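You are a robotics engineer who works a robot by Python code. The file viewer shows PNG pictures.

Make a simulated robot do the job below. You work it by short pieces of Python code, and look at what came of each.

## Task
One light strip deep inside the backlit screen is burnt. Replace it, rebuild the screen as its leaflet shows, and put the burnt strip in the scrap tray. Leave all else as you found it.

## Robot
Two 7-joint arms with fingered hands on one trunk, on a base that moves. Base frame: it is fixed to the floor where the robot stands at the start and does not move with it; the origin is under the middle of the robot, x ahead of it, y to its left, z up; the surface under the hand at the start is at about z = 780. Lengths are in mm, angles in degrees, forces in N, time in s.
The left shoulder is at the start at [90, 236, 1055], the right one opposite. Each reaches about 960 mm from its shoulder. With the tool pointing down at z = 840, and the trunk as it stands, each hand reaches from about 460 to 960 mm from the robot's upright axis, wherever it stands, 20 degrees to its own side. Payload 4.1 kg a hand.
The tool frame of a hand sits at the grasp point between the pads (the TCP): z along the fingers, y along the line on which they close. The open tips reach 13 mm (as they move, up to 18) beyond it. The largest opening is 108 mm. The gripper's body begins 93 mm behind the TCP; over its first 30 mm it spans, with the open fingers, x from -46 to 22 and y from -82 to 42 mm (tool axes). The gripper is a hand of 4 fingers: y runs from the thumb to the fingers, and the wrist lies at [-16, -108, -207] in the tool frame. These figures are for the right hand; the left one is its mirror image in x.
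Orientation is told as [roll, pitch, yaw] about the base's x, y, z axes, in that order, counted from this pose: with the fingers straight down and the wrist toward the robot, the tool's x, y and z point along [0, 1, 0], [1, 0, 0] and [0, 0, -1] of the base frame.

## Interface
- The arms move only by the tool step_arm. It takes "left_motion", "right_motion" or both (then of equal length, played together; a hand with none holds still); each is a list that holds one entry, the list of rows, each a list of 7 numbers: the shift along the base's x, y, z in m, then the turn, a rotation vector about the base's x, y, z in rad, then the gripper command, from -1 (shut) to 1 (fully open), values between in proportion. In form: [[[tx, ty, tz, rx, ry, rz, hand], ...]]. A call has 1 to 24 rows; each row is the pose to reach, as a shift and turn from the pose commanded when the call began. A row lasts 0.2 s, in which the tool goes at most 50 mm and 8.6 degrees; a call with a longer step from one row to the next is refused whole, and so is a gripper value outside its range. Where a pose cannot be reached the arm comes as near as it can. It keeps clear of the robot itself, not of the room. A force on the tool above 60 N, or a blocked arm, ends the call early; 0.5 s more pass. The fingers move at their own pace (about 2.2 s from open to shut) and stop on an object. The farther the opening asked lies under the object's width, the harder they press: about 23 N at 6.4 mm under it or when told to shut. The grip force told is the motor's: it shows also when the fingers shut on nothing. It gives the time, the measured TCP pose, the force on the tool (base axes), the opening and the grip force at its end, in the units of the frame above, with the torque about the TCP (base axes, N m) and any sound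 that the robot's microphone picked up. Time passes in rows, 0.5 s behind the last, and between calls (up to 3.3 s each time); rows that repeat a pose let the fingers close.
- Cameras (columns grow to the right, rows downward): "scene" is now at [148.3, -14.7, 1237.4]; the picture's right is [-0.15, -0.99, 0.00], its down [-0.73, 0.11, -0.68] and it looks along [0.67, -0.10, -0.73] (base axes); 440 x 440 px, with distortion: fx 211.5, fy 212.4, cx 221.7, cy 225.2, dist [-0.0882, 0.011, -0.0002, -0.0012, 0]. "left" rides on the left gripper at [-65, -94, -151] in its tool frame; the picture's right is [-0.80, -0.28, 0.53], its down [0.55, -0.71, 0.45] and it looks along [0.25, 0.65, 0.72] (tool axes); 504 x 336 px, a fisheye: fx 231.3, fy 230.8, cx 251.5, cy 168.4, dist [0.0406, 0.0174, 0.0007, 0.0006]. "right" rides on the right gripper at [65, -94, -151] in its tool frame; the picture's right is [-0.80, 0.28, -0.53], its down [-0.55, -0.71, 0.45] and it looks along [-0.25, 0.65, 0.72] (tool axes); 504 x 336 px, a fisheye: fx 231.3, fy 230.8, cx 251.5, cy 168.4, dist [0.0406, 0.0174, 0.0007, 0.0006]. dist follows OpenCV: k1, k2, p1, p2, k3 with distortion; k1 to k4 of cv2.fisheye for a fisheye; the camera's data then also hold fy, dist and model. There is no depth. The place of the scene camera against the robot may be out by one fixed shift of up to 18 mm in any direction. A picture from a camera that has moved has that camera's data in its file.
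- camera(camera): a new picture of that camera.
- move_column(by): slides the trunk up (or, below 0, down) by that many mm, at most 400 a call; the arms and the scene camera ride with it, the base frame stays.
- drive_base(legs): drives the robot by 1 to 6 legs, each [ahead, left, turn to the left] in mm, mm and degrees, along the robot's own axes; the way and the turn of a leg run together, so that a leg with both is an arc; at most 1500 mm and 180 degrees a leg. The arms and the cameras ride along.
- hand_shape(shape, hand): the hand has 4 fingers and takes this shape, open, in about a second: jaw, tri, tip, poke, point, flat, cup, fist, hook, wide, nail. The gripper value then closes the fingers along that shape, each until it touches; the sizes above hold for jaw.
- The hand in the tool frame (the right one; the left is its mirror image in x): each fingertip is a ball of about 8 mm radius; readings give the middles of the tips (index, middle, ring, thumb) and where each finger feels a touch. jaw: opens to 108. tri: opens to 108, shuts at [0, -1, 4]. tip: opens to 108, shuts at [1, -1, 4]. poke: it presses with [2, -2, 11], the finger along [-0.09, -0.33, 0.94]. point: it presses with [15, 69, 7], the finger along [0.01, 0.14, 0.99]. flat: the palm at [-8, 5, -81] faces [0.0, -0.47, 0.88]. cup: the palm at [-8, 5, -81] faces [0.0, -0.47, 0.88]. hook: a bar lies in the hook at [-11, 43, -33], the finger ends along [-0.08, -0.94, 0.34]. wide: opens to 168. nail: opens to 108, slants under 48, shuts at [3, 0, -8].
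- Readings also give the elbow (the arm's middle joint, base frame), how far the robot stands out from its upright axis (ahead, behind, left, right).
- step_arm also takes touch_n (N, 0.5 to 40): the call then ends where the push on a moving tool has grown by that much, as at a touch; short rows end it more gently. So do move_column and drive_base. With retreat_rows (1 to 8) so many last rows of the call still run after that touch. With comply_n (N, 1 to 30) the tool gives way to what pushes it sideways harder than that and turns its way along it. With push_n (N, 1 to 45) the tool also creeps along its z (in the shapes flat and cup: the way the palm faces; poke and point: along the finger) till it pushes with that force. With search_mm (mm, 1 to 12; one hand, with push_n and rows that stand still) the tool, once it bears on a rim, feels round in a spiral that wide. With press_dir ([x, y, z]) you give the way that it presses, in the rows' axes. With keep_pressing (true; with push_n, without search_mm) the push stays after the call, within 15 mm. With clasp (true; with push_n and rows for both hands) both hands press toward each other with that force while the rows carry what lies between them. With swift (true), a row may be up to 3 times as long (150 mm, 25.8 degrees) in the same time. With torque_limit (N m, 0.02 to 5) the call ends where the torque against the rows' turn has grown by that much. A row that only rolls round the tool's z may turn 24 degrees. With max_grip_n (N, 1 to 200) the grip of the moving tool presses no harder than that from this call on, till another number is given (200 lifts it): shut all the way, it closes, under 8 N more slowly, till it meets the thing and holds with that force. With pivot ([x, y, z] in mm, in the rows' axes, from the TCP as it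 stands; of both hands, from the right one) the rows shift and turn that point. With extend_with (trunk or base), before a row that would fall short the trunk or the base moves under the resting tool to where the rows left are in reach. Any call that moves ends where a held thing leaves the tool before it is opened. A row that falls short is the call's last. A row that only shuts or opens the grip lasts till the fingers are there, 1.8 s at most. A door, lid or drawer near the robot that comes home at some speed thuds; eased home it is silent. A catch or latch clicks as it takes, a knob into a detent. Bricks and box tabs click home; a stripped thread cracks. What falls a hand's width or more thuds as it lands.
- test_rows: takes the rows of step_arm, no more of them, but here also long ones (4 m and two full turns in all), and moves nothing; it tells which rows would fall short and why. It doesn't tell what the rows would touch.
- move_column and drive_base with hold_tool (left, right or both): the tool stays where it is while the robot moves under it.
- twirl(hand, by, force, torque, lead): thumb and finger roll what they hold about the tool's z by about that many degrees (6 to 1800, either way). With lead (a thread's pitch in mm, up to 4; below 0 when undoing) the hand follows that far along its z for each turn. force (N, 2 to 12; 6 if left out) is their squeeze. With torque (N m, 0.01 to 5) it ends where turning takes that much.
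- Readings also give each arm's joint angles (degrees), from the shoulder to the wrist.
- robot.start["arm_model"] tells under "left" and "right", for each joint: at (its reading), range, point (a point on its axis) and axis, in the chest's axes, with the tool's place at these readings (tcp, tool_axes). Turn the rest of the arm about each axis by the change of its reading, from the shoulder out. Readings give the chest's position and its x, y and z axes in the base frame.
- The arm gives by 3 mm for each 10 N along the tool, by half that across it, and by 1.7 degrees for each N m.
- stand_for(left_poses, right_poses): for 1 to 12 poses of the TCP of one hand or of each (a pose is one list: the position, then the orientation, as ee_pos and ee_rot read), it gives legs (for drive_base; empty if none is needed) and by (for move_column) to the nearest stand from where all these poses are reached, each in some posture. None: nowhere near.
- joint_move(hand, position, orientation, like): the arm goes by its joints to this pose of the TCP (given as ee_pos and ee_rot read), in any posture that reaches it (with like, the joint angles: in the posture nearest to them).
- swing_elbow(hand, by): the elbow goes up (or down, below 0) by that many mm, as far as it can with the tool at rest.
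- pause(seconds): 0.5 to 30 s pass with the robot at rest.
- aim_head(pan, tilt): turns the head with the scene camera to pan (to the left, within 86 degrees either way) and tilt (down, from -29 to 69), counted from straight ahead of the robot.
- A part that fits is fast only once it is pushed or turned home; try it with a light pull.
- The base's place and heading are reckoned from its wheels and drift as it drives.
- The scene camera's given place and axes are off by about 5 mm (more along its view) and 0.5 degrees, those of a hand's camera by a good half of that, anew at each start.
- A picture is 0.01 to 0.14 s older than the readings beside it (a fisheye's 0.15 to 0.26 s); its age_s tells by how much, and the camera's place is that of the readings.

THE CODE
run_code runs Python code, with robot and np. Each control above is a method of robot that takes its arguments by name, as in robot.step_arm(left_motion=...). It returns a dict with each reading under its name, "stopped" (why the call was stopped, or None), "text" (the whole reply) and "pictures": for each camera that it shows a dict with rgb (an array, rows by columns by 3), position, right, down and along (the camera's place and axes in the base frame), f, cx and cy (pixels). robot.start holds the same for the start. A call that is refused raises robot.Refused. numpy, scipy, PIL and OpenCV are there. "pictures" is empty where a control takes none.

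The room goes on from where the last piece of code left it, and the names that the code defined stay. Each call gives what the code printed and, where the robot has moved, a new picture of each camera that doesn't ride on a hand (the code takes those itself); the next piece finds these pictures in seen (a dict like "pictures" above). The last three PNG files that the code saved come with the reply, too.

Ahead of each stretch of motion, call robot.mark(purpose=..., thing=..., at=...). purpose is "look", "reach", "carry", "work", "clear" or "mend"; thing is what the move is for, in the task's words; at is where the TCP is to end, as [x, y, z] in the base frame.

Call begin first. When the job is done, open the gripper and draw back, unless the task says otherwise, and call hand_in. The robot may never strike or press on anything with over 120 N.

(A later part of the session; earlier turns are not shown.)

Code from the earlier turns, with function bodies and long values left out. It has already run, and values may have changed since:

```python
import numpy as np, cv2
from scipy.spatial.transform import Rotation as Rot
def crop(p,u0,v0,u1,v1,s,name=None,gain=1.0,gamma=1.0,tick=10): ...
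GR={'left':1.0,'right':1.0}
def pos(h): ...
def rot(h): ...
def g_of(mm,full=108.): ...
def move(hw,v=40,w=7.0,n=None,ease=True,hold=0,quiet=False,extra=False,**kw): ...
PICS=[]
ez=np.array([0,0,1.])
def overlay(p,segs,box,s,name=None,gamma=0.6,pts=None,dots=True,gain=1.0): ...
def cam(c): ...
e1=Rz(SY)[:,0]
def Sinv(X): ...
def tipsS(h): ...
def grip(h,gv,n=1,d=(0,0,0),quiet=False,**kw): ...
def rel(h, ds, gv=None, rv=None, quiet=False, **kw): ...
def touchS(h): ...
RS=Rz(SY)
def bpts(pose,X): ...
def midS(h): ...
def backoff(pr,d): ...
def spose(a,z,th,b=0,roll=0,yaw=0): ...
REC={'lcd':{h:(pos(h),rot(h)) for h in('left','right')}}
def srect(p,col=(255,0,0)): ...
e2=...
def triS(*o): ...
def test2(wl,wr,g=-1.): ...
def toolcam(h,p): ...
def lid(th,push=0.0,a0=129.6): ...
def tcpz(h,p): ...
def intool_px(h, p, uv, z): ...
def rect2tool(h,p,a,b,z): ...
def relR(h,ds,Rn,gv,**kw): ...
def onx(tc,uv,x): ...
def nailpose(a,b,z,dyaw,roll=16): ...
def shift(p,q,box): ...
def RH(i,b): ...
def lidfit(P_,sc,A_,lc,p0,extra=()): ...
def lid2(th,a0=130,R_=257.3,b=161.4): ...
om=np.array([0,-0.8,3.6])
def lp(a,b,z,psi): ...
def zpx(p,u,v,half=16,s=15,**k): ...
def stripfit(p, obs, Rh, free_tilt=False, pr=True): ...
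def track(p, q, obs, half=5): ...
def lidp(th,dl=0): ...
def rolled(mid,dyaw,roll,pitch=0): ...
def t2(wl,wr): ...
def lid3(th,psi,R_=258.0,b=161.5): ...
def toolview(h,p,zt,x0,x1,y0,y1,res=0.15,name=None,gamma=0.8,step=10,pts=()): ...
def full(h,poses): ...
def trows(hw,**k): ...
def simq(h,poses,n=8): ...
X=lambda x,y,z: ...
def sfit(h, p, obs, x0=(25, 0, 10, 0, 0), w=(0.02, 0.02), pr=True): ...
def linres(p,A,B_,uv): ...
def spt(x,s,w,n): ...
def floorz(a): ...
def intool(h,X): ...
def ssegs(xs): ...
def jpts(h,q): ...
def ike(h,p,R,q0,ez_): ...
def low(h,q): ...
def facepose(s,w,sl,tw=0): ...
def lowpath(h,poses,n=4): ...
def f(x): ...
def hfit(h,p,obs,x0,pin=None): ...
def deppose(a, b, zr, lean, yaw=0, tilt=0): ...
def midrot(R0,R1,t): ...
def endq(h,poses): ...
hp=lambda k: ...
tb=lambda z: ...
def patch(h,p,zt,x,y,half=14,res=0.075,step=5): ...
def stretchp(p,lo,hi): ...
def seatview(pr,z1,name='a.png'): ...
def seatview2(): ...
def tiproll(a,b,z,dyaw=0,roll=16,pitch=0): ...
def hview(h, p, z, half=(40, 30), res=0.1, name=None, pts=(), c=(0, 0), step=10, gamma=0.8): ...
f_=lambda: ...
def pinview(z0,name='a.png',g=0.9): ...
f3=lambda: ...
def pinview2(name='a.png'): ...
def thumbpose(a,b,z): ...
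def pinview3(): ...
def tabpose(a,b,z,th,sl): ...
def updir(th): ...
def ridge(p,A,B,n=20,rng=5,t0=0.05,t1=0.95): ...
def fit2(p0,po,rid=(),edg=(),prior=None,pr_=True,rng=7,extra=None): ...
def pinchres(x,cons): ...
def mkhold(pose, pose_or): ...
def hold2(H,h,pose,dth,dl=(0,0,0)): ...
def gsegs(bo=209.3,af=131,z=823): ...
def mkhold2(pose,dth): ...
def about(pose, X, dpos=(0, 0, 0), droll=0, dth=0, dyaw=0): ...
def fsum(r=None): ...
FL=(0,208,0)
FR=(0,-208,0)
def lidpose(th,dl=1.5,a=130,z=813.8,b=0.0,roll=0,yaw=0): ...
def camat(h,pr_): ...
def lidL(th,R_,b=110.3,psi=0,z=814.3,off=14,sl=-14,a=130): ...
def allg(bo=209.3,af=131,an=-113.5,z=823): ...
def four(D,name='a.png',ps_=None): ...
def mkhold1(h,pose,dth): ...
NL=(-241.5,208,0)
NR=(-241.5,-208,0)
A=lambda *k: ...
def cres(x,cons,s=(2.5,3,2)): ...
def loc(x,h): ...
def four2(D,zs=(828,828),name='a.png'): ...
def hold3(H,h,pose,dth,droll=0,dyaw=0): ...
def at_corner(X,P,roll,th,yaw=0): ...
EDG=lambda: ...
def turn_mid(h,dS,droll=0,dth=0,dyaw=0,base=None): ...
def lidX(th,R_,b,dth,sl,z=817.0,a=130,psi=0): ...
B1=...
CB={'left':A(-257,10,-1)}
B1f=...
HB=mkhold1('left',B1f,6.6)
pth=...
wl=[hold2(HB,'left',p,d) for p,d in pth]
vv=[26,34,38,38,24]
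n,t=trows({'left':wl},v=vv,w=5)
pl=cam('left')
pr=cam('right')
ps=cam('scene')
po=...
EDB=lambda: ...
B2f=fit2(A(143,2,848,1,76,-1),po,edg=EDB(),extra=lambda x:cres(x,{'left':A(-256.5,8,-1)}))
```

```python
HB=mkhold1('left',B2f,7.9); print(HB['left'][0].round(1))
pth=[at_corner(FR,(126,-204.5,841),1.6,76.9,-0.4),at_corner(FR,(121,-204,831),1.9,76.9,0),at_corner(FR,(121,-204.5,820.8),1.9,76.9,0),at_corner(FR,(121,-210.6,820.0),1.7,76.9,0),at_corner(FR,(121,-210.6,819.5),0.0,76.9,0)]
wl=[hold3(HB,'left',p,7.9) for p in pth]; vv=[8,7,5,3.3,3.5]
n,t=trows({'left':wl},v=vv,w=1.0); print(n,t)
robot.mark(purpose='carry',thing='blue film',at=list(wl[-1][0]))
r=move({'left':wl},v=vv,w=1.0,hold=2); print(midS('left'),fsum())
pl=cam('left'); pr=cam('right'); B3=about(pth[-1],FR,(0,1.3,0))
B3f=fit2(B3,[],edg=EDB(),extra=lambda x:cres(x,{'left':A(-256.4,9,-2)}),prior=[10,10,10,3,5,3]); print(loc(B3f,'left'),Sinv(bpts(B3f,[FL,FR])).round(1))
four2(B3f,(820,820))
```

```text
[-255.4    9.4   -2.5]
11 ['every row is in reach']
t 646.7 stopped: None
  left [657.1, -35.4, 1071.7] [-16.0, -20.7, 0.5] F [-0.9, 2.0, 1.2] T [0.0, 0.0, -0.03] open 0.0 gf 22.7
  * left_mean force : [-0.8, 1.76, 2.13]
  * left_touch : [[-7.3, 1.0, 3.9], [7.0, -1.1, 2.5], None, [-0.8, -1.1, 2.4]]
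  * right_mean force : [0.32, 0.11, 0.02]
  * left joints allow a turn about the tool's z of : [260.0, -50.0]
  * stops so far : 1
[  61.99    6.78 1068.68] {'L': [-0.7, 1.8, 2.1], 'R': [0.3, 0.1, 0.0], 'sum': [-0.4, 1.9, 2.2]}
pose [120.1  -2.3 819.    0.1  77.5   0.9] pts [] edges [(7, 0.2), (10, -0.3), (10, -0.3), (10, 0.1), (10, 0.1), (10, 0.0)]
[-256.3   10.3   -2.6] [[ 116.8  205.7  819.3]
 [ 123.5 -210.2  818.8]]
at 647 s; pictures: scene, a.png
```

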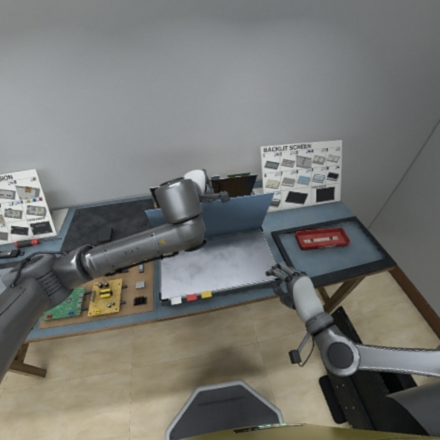

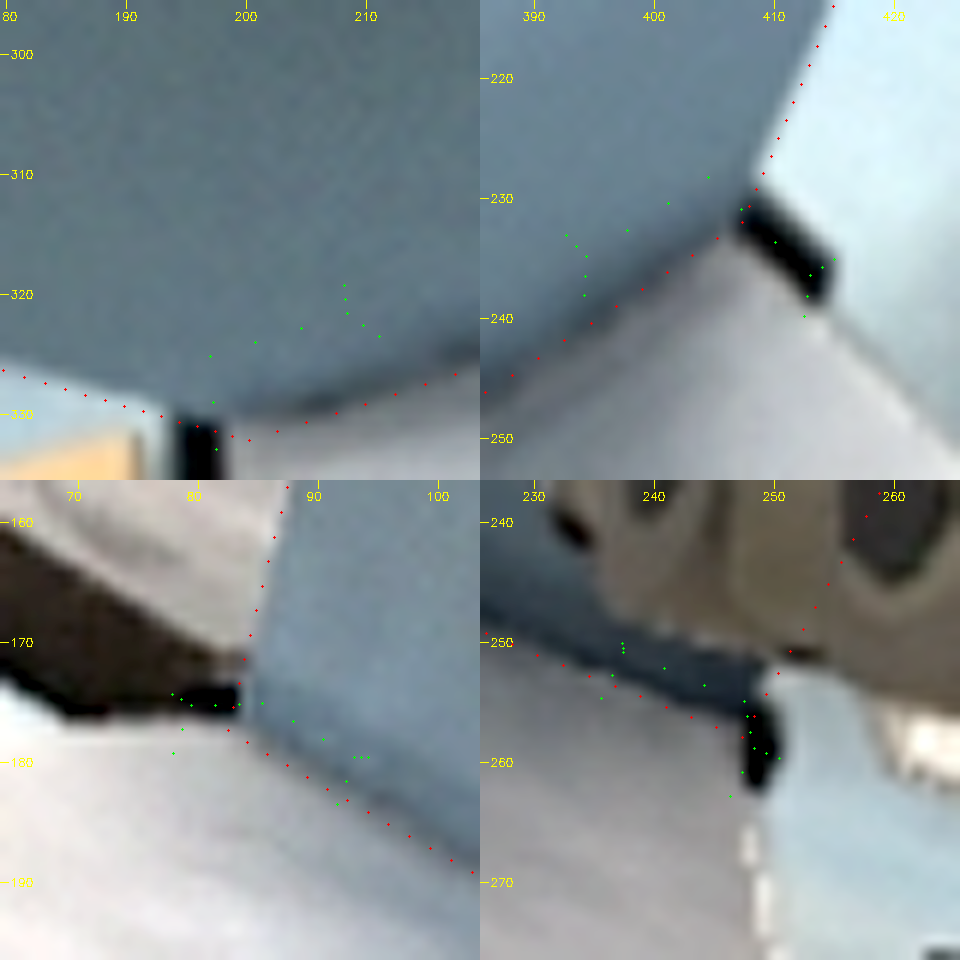

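```python
m_om=Sinv(pos('left')+rot('left')@om); print(m_om)
w0=lidX(74.9,259.5,m_om[1],5.6,-16,z=818); print((w0[0]-pos('left')).round(1),np.degrees(Rot.from_matrix(w0[1]@rot('left').T).as_rotvec()).round(1))
bb=m_om[1]+2.0
seq=[(72,258.6,5,-16),(64,257.6,3,-15.7),(55,257.0,0,-15.3),(47,256.8,0,-15.3),(39,256.8,0,-15.3),(31,256.8,0,-15.3),(23,256.8,0,-15.3),(15,256.8,-3.5,-15.3),(9,256.8,-7.7,-15.3),(5.5,256.8,-10,-15.3),(3.0,256.8,-11.9,-15.3)]
wl=[lidX(t,R_,bb,d,sl,z=818) for t,R_,d,sl in seq]; vv=[14,26,30,30,30,30,30,26,20,14,9]
n,t=trows({'left':wl},v=vv,w=7,hold=3); print(n,t,simq('left',wl)[-1])
if n<=24 and t==['every row is in reach']:
    robot.mark(purpose='carry',thing='blue film',at=list(wl[-1][0]))
    r=move({'left':wl},v=vv,w=7,hold=3); print(midS('left'),touchS('left'),fsum())
    pl=cam('left'); pr=cam('right'); ps=cam('scene'); B7=lidpose(3.0,0,z=818)
    four(B7); overlay(pr,allg(),(0,150,330,336),3,'b.png',gamma=0.8); overlay(ps,srect(B7)+allg(),(140,200,300,320),6,'c.png',gamma=0.9)
```

```text
[  62.71    7.24 1068.18]
[-0.4 -0.   0.4] [0.  0.  2.9]
18 ['every row is in reach'] ([23.0, 14.0, -92.0, 67.0, -92.0, -90.0, 134.0], np.float64(0.0))
t 650.8 stopped: None
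  left [463.8, -43.7, 832.3] [-15.5, -75.1, 3.2] F [-3.0, 2.3, 0.8] T [0.03, -0.09, 0.04] open 0.0 gf 23.2
  * left_mean force : [-3.09, 2.72, 0.18]
  * left_touch : [[-11.4, -1.0, 5.4], [9.1, 0.5, 4.8], None, [-1.9, -2.1, 2.0]]
  * right_mean force : [0.04, 0.01, -0.02]
  * left joints allow a turn about the tool's z of : [240.0, -50.0]
  * stops so far : 1
[-129.      9.56  830.06] [[-129.4, -0.9, 830.8], [-124.2, 19.0, 831.0], None, [-130.3, 9.1, 829.9]] {'L': [-2.9, 2.9, 0.2], 'R': [0.0, 0.0, -0.0], 'sum': [-2.9, 2.9, 0.2]}
at 651 s; pictures: scene, a.png, b.png, c.png
```

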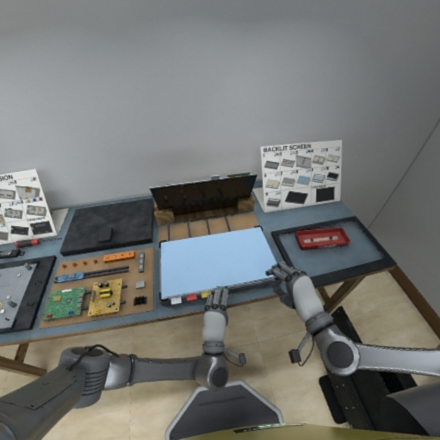

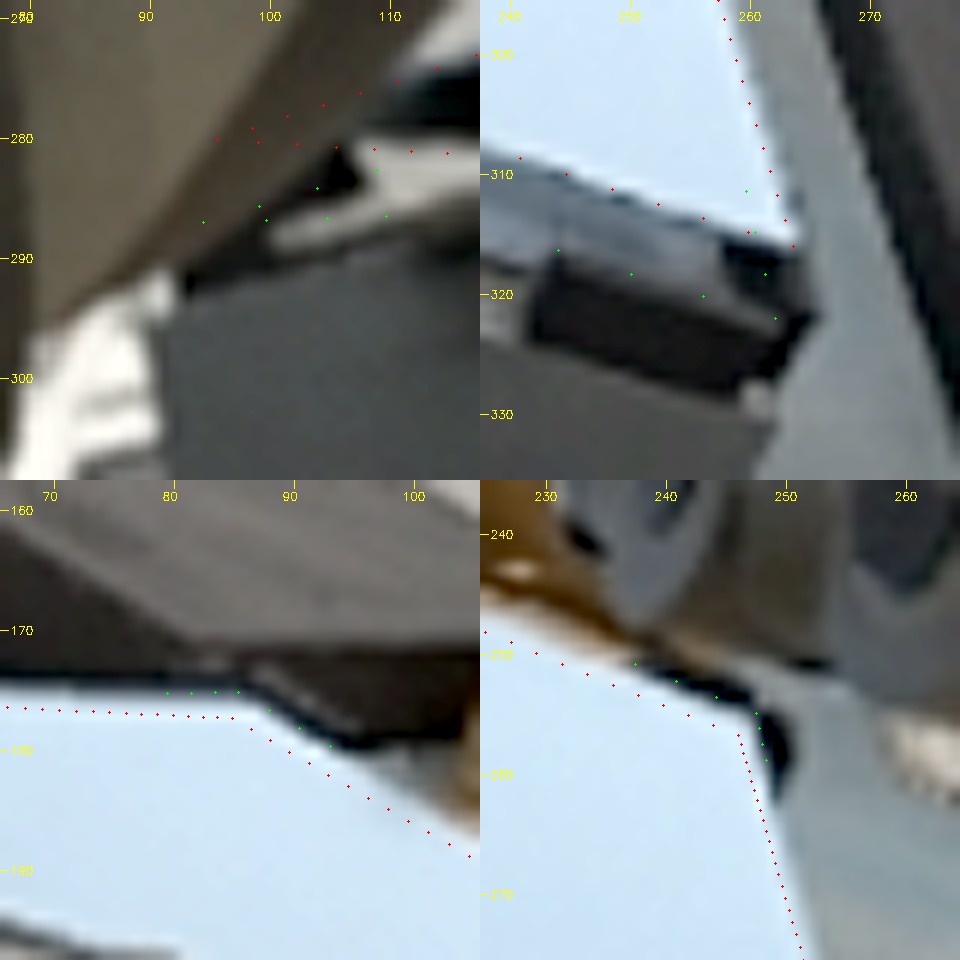

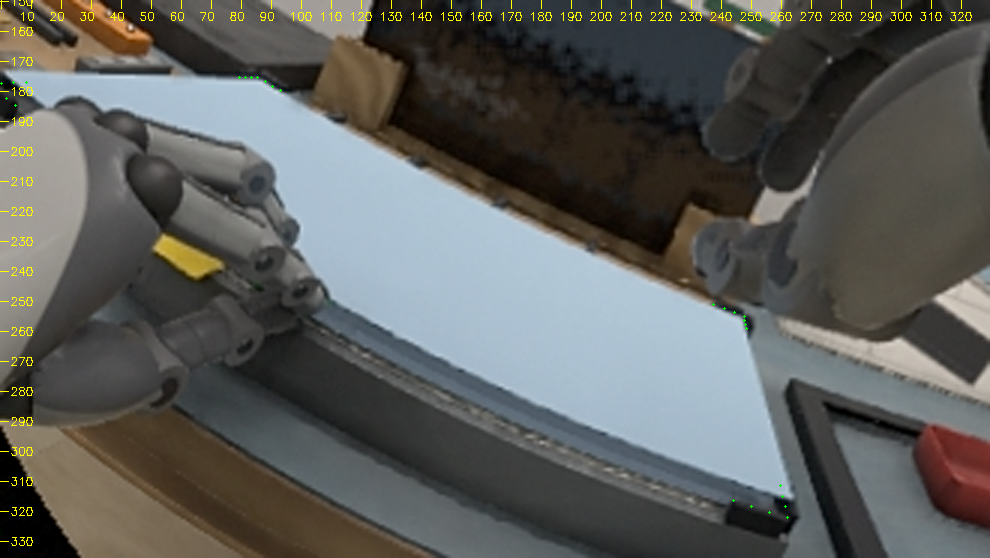

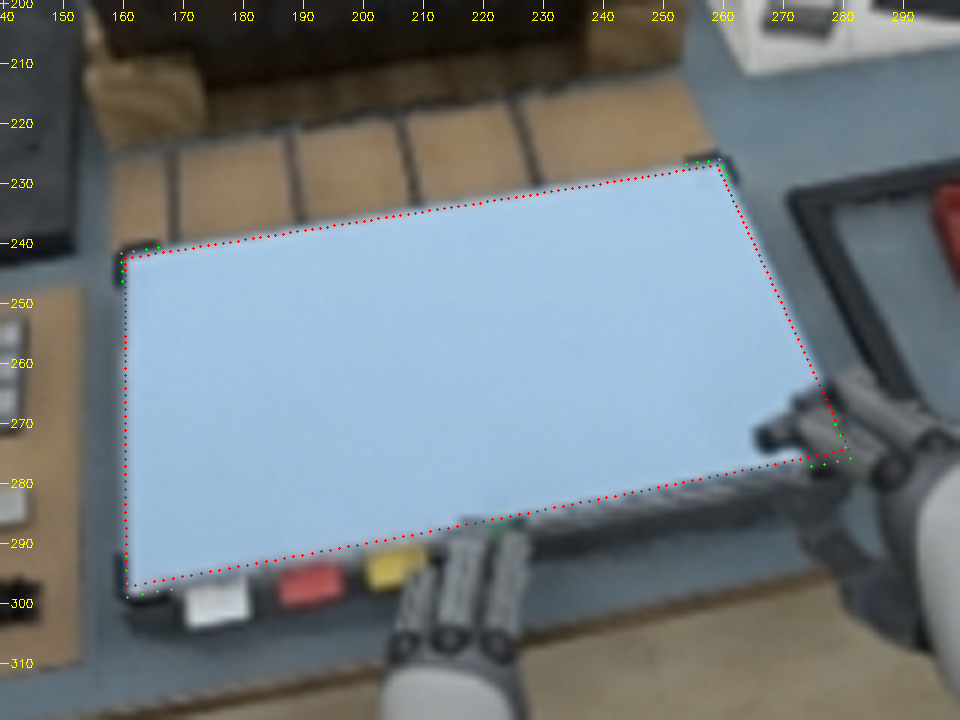

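```python
robot.mark(purpose='carry',thing='blue film',at=list(pos('left')-12*ez+1.0*e2))
r=rel('left',[1.0*e2-1.5*ez,1.0*e2-4.5*ez,1.0*e2-7.5*ez,1.0*e2-10*ez]+[1.0*e2-0.4*e1-11.8*ez]*3,quiet=True,touch_n=5.5)
print(r['stopped'],fsum(),midS('left'),touchS('left'))
pl=cam('left'); pr=cam('right'); B7=lidpose(0,0,z=818); four(B7); crop(pr,0,150,330,336,3,'b.png',gamma=0.8)
```

```text
stopped in row 7 (left hand): the force on the tool changed by as much as was asked; the commanded pose now lies on the row's line, as far along as the tool got {'L': [1.0, 2.5, 4.7], 'R': [-0.4, 0.4, 1.0], 'sum': [0.6, 2.9, 5.8]} [-127.73   10.84  818.81] [[-128.9, 3.4, 819.7], [-122.5, 21.1, 820.3], None, [-131.0, 9.4, 819.0]]
at 653 s; pictures: scene, a.png, b.png
```

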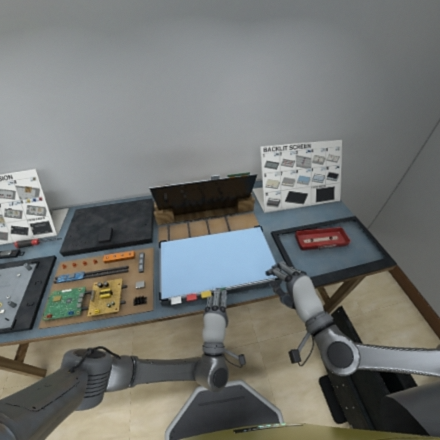

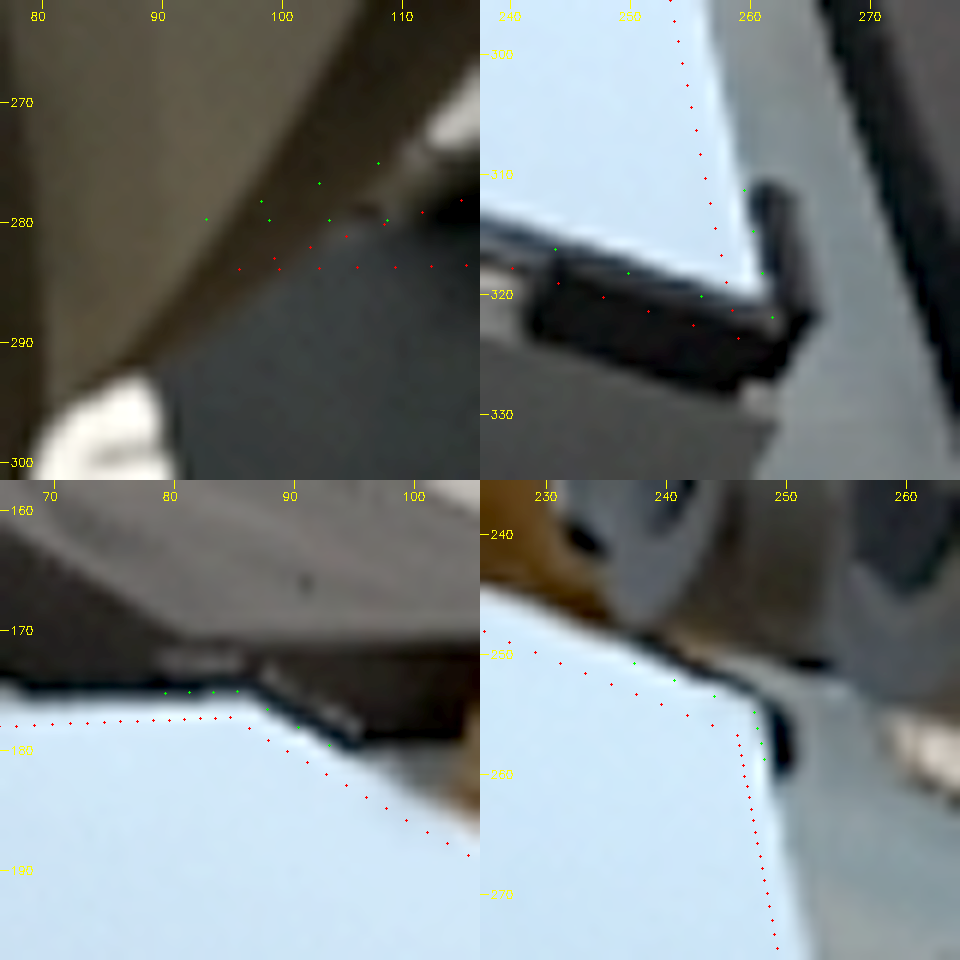

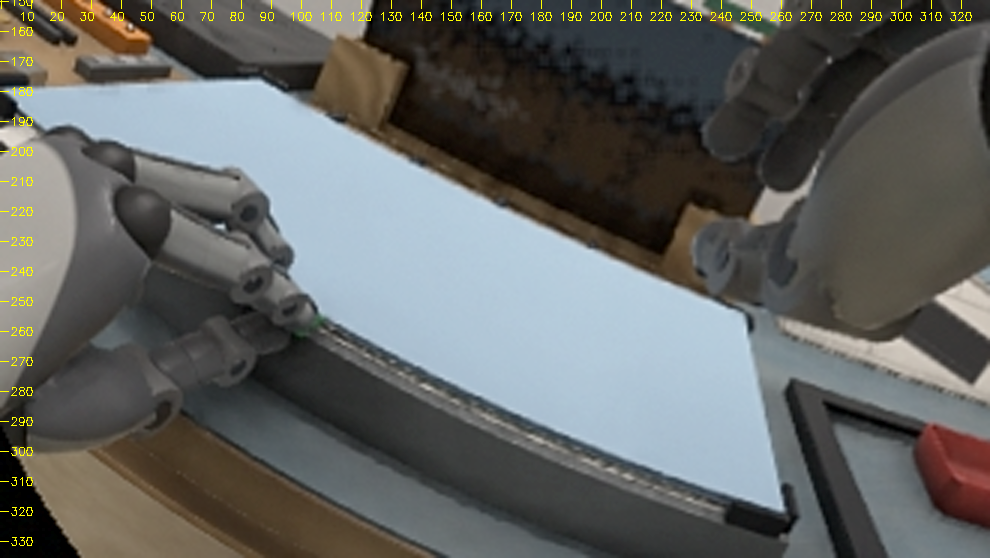

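```python
robot.mark(purpose='mend',thing='blue film',at=list(pos('left')+2.5*ez+2.0*e2))
r=rel('left',[0.6*e2+2.0*ez]+[2.0*e2+2.5*ez]*3,quiet=True)
print(r['stopped'],fsum(),midS('left'),touchS('left'))
pl=cam('left'); pr=cam('right'); four(B7); crop(pr,0,150,330,336,3,'b.png',gamma=0.8)
```

```text
None {'L': [-0.8, -0.3, 0.1], 'R': [0.1, -0.3, -0.2], 'sum': [-0.7, -0.6, -0.0]} [-128.67   12.21  821.39] [[-129.3, 3.6, 822.3], [-124.9, 21.0, 821.9], None, [-131.0, 11.6, 822.4]]
at 654 s; pictures: scene, a.png, b.png
```

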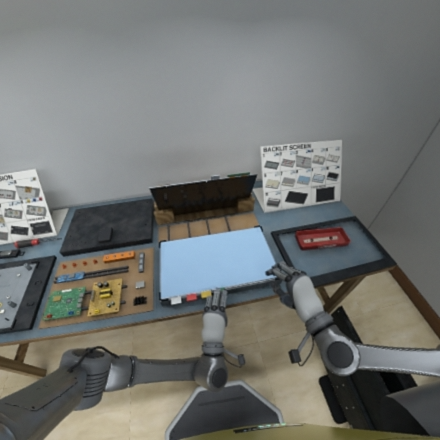

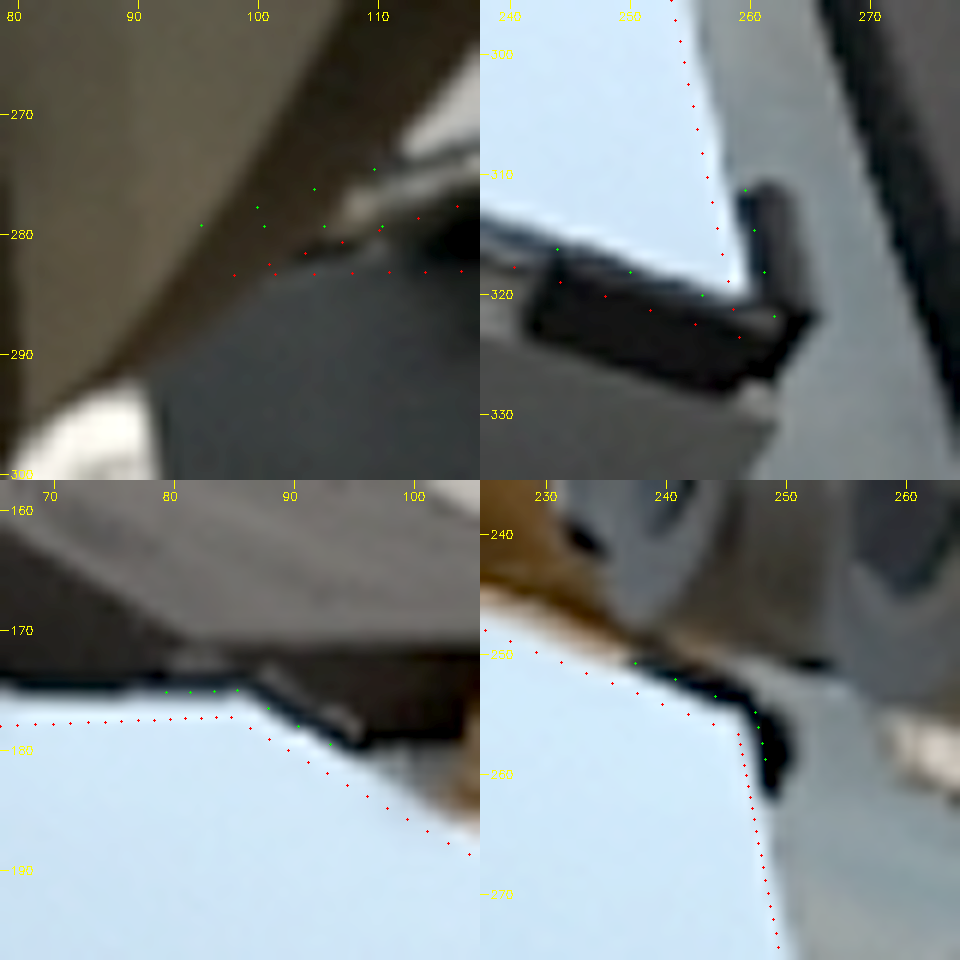

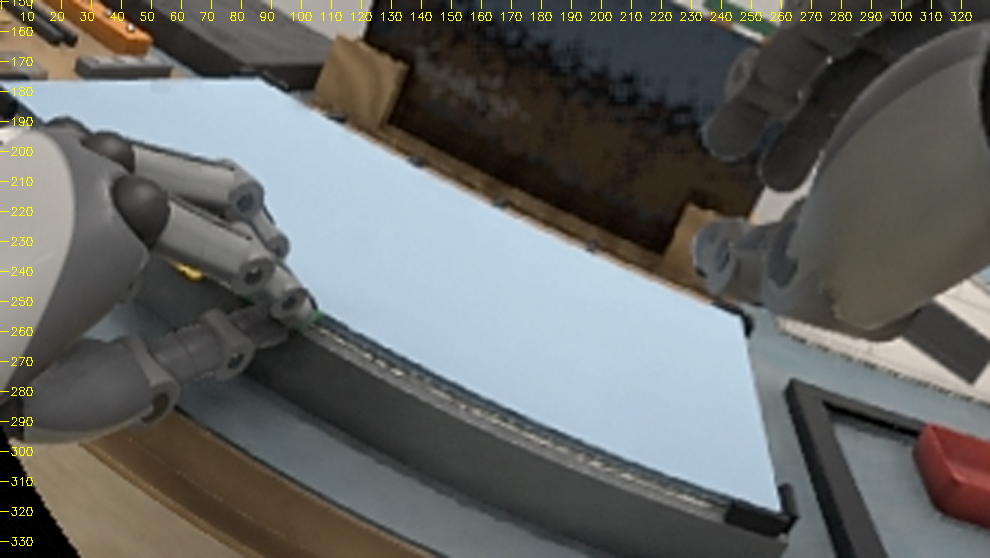

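```python
robot.mark(purpose='carry',thing='blue film',at=list(pos('left')-3.2*ez-0.5*e2))
r=rel('left',[-0.5*e2-1.5*ez]+[-0.5*e2-3.2*ez]*3,quiet=True)
print(r['stopped'],fsum(),midS('left'),touchS('left'))
pl=cam('left'); pr=cam('right'); ps=cam('scene'); four(B7); crop(pr,0,150,330,336,3,'b.png',gamma=0.8); crop(ps,140,200,300,320,6,'c.png')
```

```text
None {'L': [-1.3, 0.0, 0.1], 'R': [0.1, 0.1, -0.0], 'sum': [-1.2, 0.1, 0.1]} [-128.65   12.07  818.49] [[-128.7, 6.2, 819.8], [-124.6, 21.7, 818.8], None, [-131.1, 12.0, 817.8]]
at 655 s; pictures: scene, a.png, b.png, c.png
```

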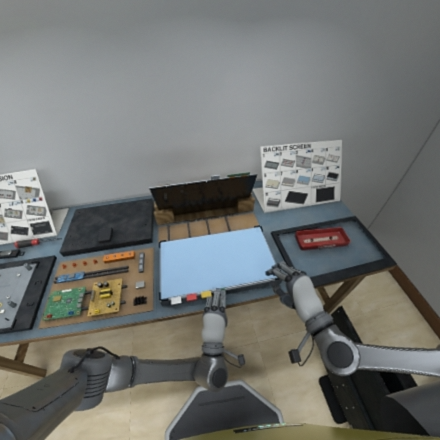

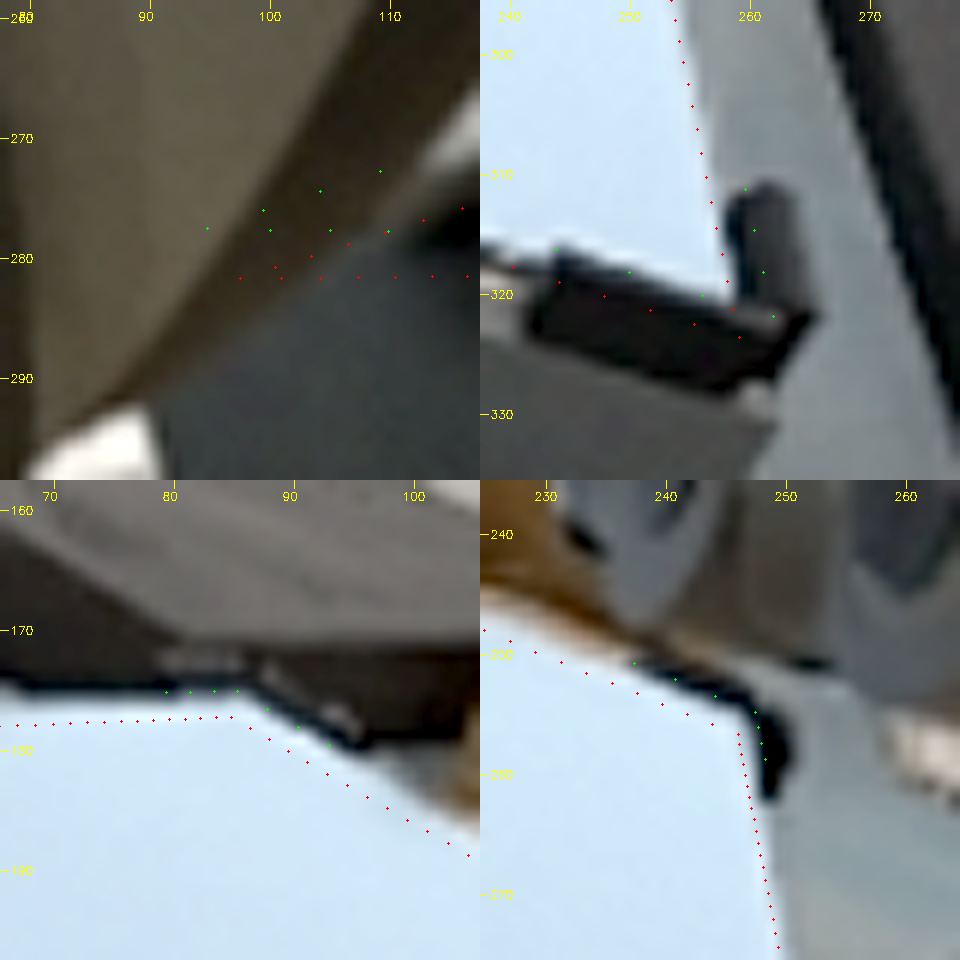

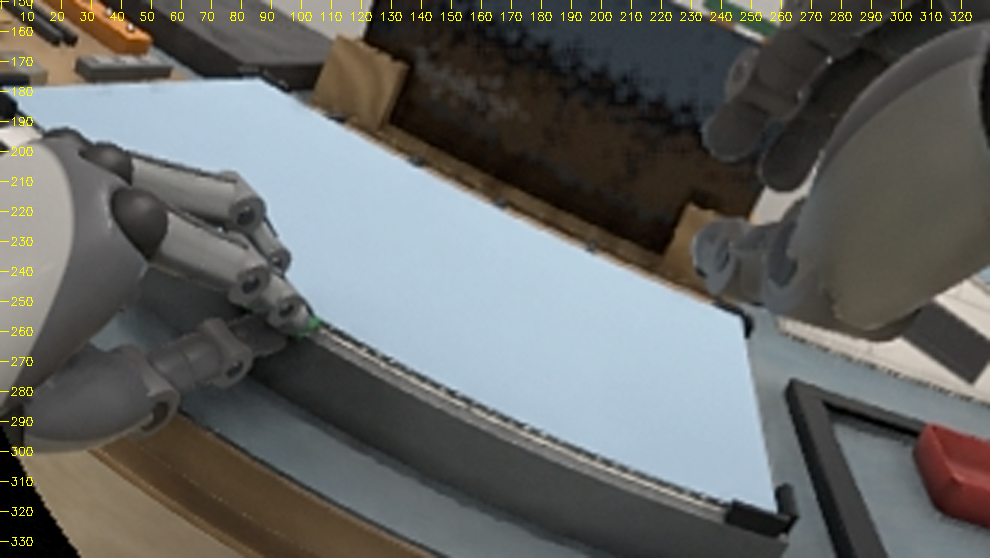

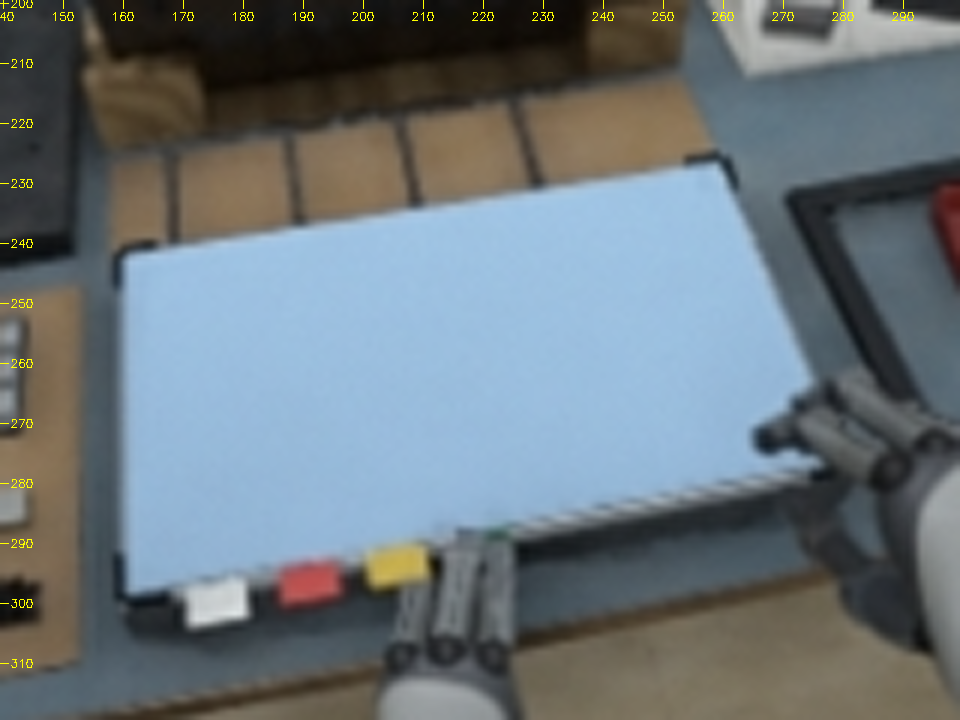

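```python
Ls=[(i,Sinv(p['position']).round(0).tolist()) for i,(c,p) in enumerate(PICS) if c=='left'][-14:]; print(Ls)
```

```text
[(414, [-79.0, 51.0, 1176.0]), (416, [-306.0, 45.0, 785.0]), (419, [-306.0, 46.0, 774.0]), (421, [88.0, -17.0, 1157.0]), (424, [86.0, -16.0, 1157.0]), (425, [136.0, -16.0, 1468.0]), (428, [136.0, -16.0, 1468.0]), (431, [-60.0, -1.0, 1219.0]), (434, [-60.0, -1.0, 1219.0]), (437, [-79.0, -3.0, 1188.0]), (439, [-306.0, -10.0, 785.0]), (442, [-307.0, -9.0, 776.0]), (444, [-308.0, -8.0, 776.0]), (446, [-307.0, -8.0, 774.0])]
at 655 s; pictures: none, as the robot has not moved
```

```python
La=PICS[424][1]; Lb=PICS[434][1]; Lc=PICS[428][1]
crop(Lb,255,120,375,200,8,'a.png',tick=5); crop(pr,195,125,275,175,12,'b.png',tick=5); crop(La,285,120,475,215,5,'c.png')
```

```text
at 655 s; pictures: a.png, b.png, c.png
```

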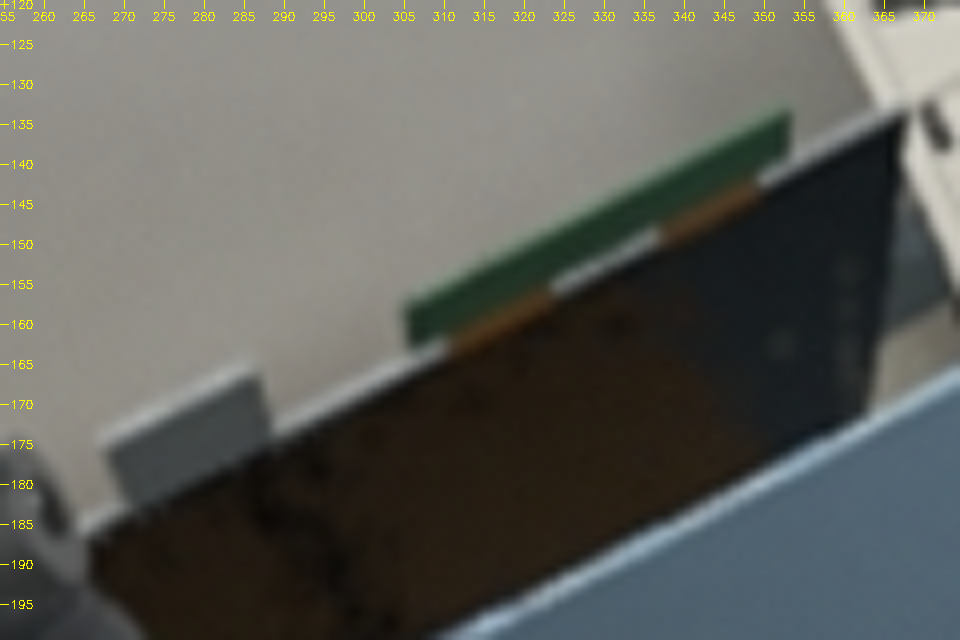

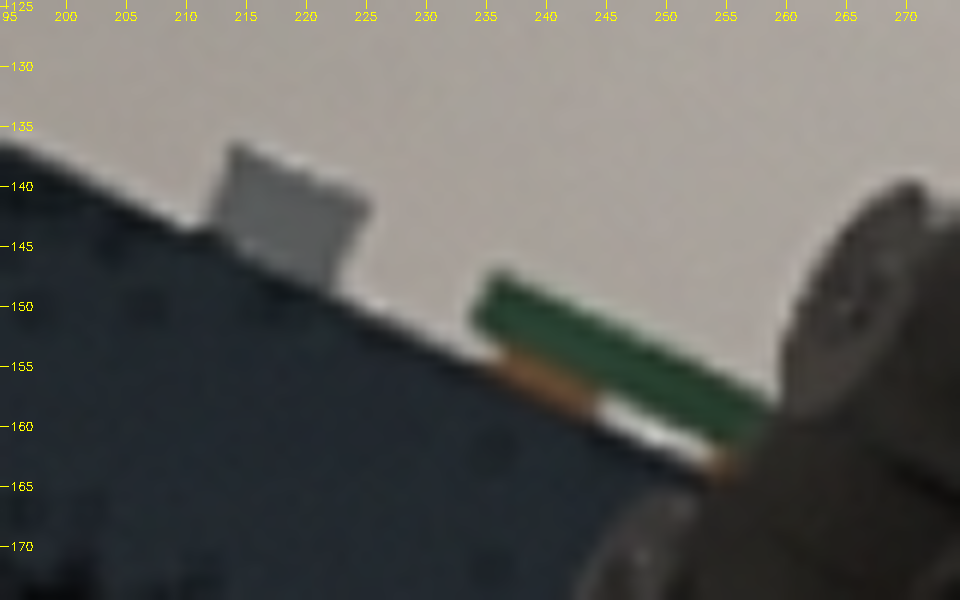

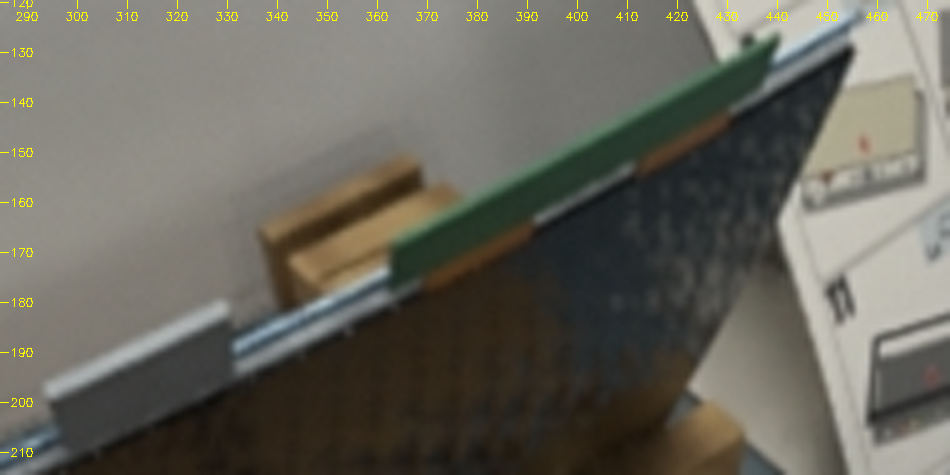

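```python
print('TL',triS((La,(293.6,197.3)),(Lb,(266.8,174.8)),(pr,(214,136.3))))
print('TR',triS((La,(330,180.6)),(Lb,(286,165.3)),(pr,(225.5,141.2))))
print('PCB L',triS((La,(362.7,168)),(Lb,(304.8,157.7)),(pr,(235.7,146.6))),'PCB R',triS((La,(440,126.7)),(Lb,(353.3,133.3))))
print('LCD NR',triS((La,(455.7,129)),(Lb,(367.7,133.8))))
print(REC['frame'] if not isinstance(REC['frame'],dict) else REC['frame'].keys())
```

```text
TL (array([ 224.6,  -23.5, 1039.4]), [1.0, 0.8, 0.3])
TR (array([ 223.2,  -55.1, 1040.1]), [0.8, 1.0, 0.3])
PCB L (array([ 221.2,  -84.6, 1038.3]), [0.2, 0.3, 0.1]) PCB R (array([ 221.1, -173. , 1037.8]), [0.1, 0.1])
LCD NR (array([ 226. , -203.8, 1020.5]), [0.0, 0.0])
(array([ 814.5,  -76.1, 1039.1]), array([[-0.18,  0.91,  0.37],
       [ 0.95,  0.07,  0.3 ],
       [ 0.25,  0.41, -0.88]]))
at 655 s; pictures: none, as the robot has not moved
```

```python
pr0=(pos('left'),rot('left'))
wWL=tabpose(-183,122,950,38,-14)
robot.mark(purpose='clear',thing='blue film',at=list(wWL[0]))
r=grip('left',g_of(16),n=1,quiet=True); print(r['left_opening'],fsum(),midS('left'),r.get('left_touch'))
pr0=(pos('left'),rot('left'))
tg=(225.0,-39.3,1035.2)
wl=[backoff(pr0,14),backoff(pr0,32),tabpose(-178,60,880,25,-15),wWL,wWL,wWL,wWL]
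wr=[tabpose(-168,-123,960,40,14),tabpose(-145,-118,978,43,14),tabpose(-55,-98,1035,54,14),tabpose(90,-58,1090,68,14),tabpose(195,tg[1],1090,71,14),tabpose(tg[0]-10.3,tg[1],tg[2]+28.2,70,14),tabpose(*tg,70,14)]
vv=[14,24,38,44,36,22,12]
n,t=trows({'left':wl,'right':wr},v=vv,w=7.5,hold=2); print(n,t)
if n<=24 and t==['every row is in reach']:
    robot.mark(purpose='reach',thing='mid frame',at=list(wr[-1][0]))
    r=move({'left':wl,'right':wr},v=vv,w=7.5,hold=2); print(midS('right'),tipsS('right'),r.get('right_touch'))
    pl=cam('left'); pr=cam('right'); ps=cam('scene')
    crop(pr,164,150,304,250,6,'a.png'); overlay(pl,allg(),(174,150,504,336),3,'b.png',gamma=0.8); crop(ps,140,200,300,320,6,'c.png')
```

```text
18.7 {'L': [-0.2, -0.2, 0.4], 'R': [-0.2, -0.1, -0.1], 'sum': [-0.3, -0.3, 0.4]} [-128.45   12.4   819.12] None
19 ['every row is in reach']
t 661.4 stopped: None
  left [402.7, 63.5, 953.4] [-14.1, -52.1, 3.4] F [-0.2, 0.7, 1.0] T [0.04, 0.05, -0.02] open 18.8 gf 0.0
  right [822.9, -72.6, 1039.3] [14.0, -20.1, 3.6] F [0.0, 0.8, 0.0] T [0.0, -0.02, 0.02] open 18.1 gf 0.0
  * left_mean force : [0.14, 0.03, -0.06]
  * right_mean force : [0.11, -0.01, 0.13]
  * left joints allow a turn about the tool's z of : [180.0, -120.0]
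  * right joints allow a turn about the tool's z of : [120.0, -100.0]
  * stops so far : 1
[ 226.72  -37.68 1036.22] [[ 241.3  -28.2 1044. ]
 [ 242.8  -46.2 1038.7]
 [ 200.6  -79.8 1084.3]
 [ 211.4  -38.2 1031.1]] None
at 661 s; pictures: scene, a.png, b.png, c.png
```

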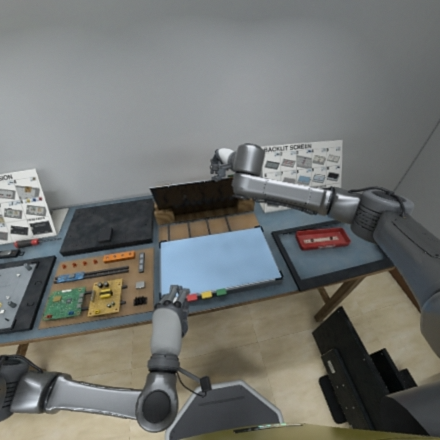

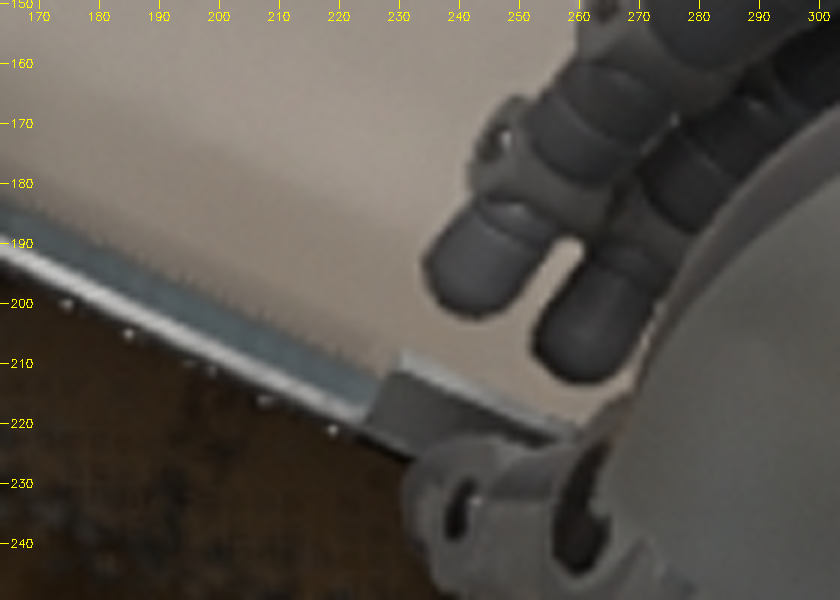

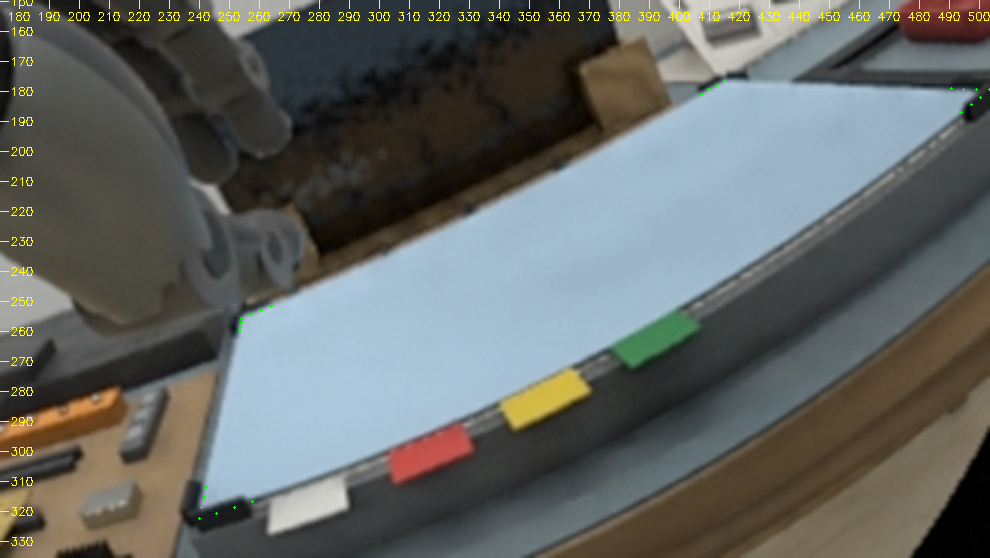

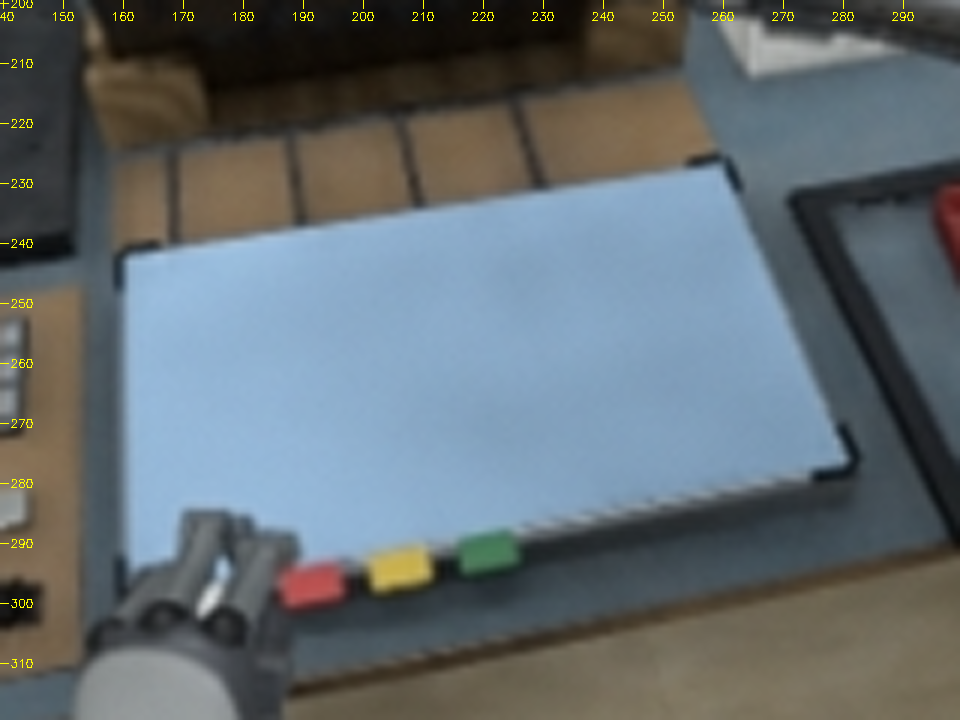

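```python
THING='mid frame'
d=RS@A(-1.3,-1.2,-1.2)
r=rel('right',[d,d,d],gv=[GR['right'],-1,-1],quiet=True,max_grip_n=200); print(r['right_grasp_force'],r['right_opening'],midS('right'),touchS('right'),fsum())
pr=cam('right'); crop(pr,164,150,304,250,6,'d.png')
if r['right_grasp_force']>15 and r.get('right_touch') is not None and sum(k is not None for k in r['right_touch'])==3:
    m=midS('right'); F0=np.array(spose(m[0]+258*np.cos(np.radians(70)),m[2]-258*np.sin(np.radians(70)),70,b=m[1]+40.5),float); print(F0)
    HF=mkhold1('right',F0,0); b0=F0[1]; dz=F0[2]-799; da=F0[0]-314.7
    pth=[(spose(313.2+da,804+dz,74,b=b0),0),(spose(310.5+da,825+dz,80,b=b0),0),(spose(304,880,83,b=b0),2),(spose(290,975,85,b=b0),5),(spose(268,1078,86,b=b0),6)]
    wr=[hold2(HF,'right',p,d) for p,d in pth]
    n,t=trows({'right':wr},v=[18,30,40,42,34],w=6); print(n,t)
    if t==['every row is in reach']:
        robot.mark(purpose='carry',thing='mid frame',at=list(wr[-1][0]))
        r=move({'right':wr},v=[18,30,40,42,34],w=6,hold=3); print(midS('right'),touchS('right'))
        pl=cam('left'); pr=cam('right'); ps=cam('scene'); F1=np.array(pth[-1][0],float)
        overlay(pr,srect(F1),(0,60,444,336),2.3,'a.png',gamma=0.9)
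        overlay(ps,srect(F1),(110,60,310,250),5,'c.png',gamma=0.9)
```

```text
23.0 0.2 [ 222.68  -38.9  1034.73] [[224.9, -33.9, 1035.8], [226.8, -45.4, 1034.6], None, [221.0, -38.7, 1034.3]] {'L': [-0.2, -0.1, 0.2], 'R': [0.4, 0.3, 0.4], 'sum': [0.2, 0.2, 0.6]}
[310.92   1.6  792.29   0.    70.     0.  ]
11 ['every row is in reach']
t 667.0 stopped: None
  right [848.7, -74.1, 1339.0] [13.8, -10.0, 3.6] F [-0.1, -0.6, -0.8] T [0.01, 0.01, 0.03] open 0.2 gf 22.8
  * left_mean force : [-0.55, 0.04, -0.11]
  * right_mean force : [-0.3, 0.13, -0.28]
  * right_touch : [[10.7, 0.9, 3.5], [-7.7, 1.3, 3.5], None, [1.0, -1.5, 2.7]]
  * right joints allow a turn about the tool's z of : [70.0, -60.0]
  * stops so far : 1
[ 250.4   -39.43 1336.07] [[252.2, -30.6, 1338.3], [253.4, -48.4, 1334.1], None, [250.2, -40.2, 1336.4]]
at 667 s; pictures: scene, d.png, a.png, c.png
```

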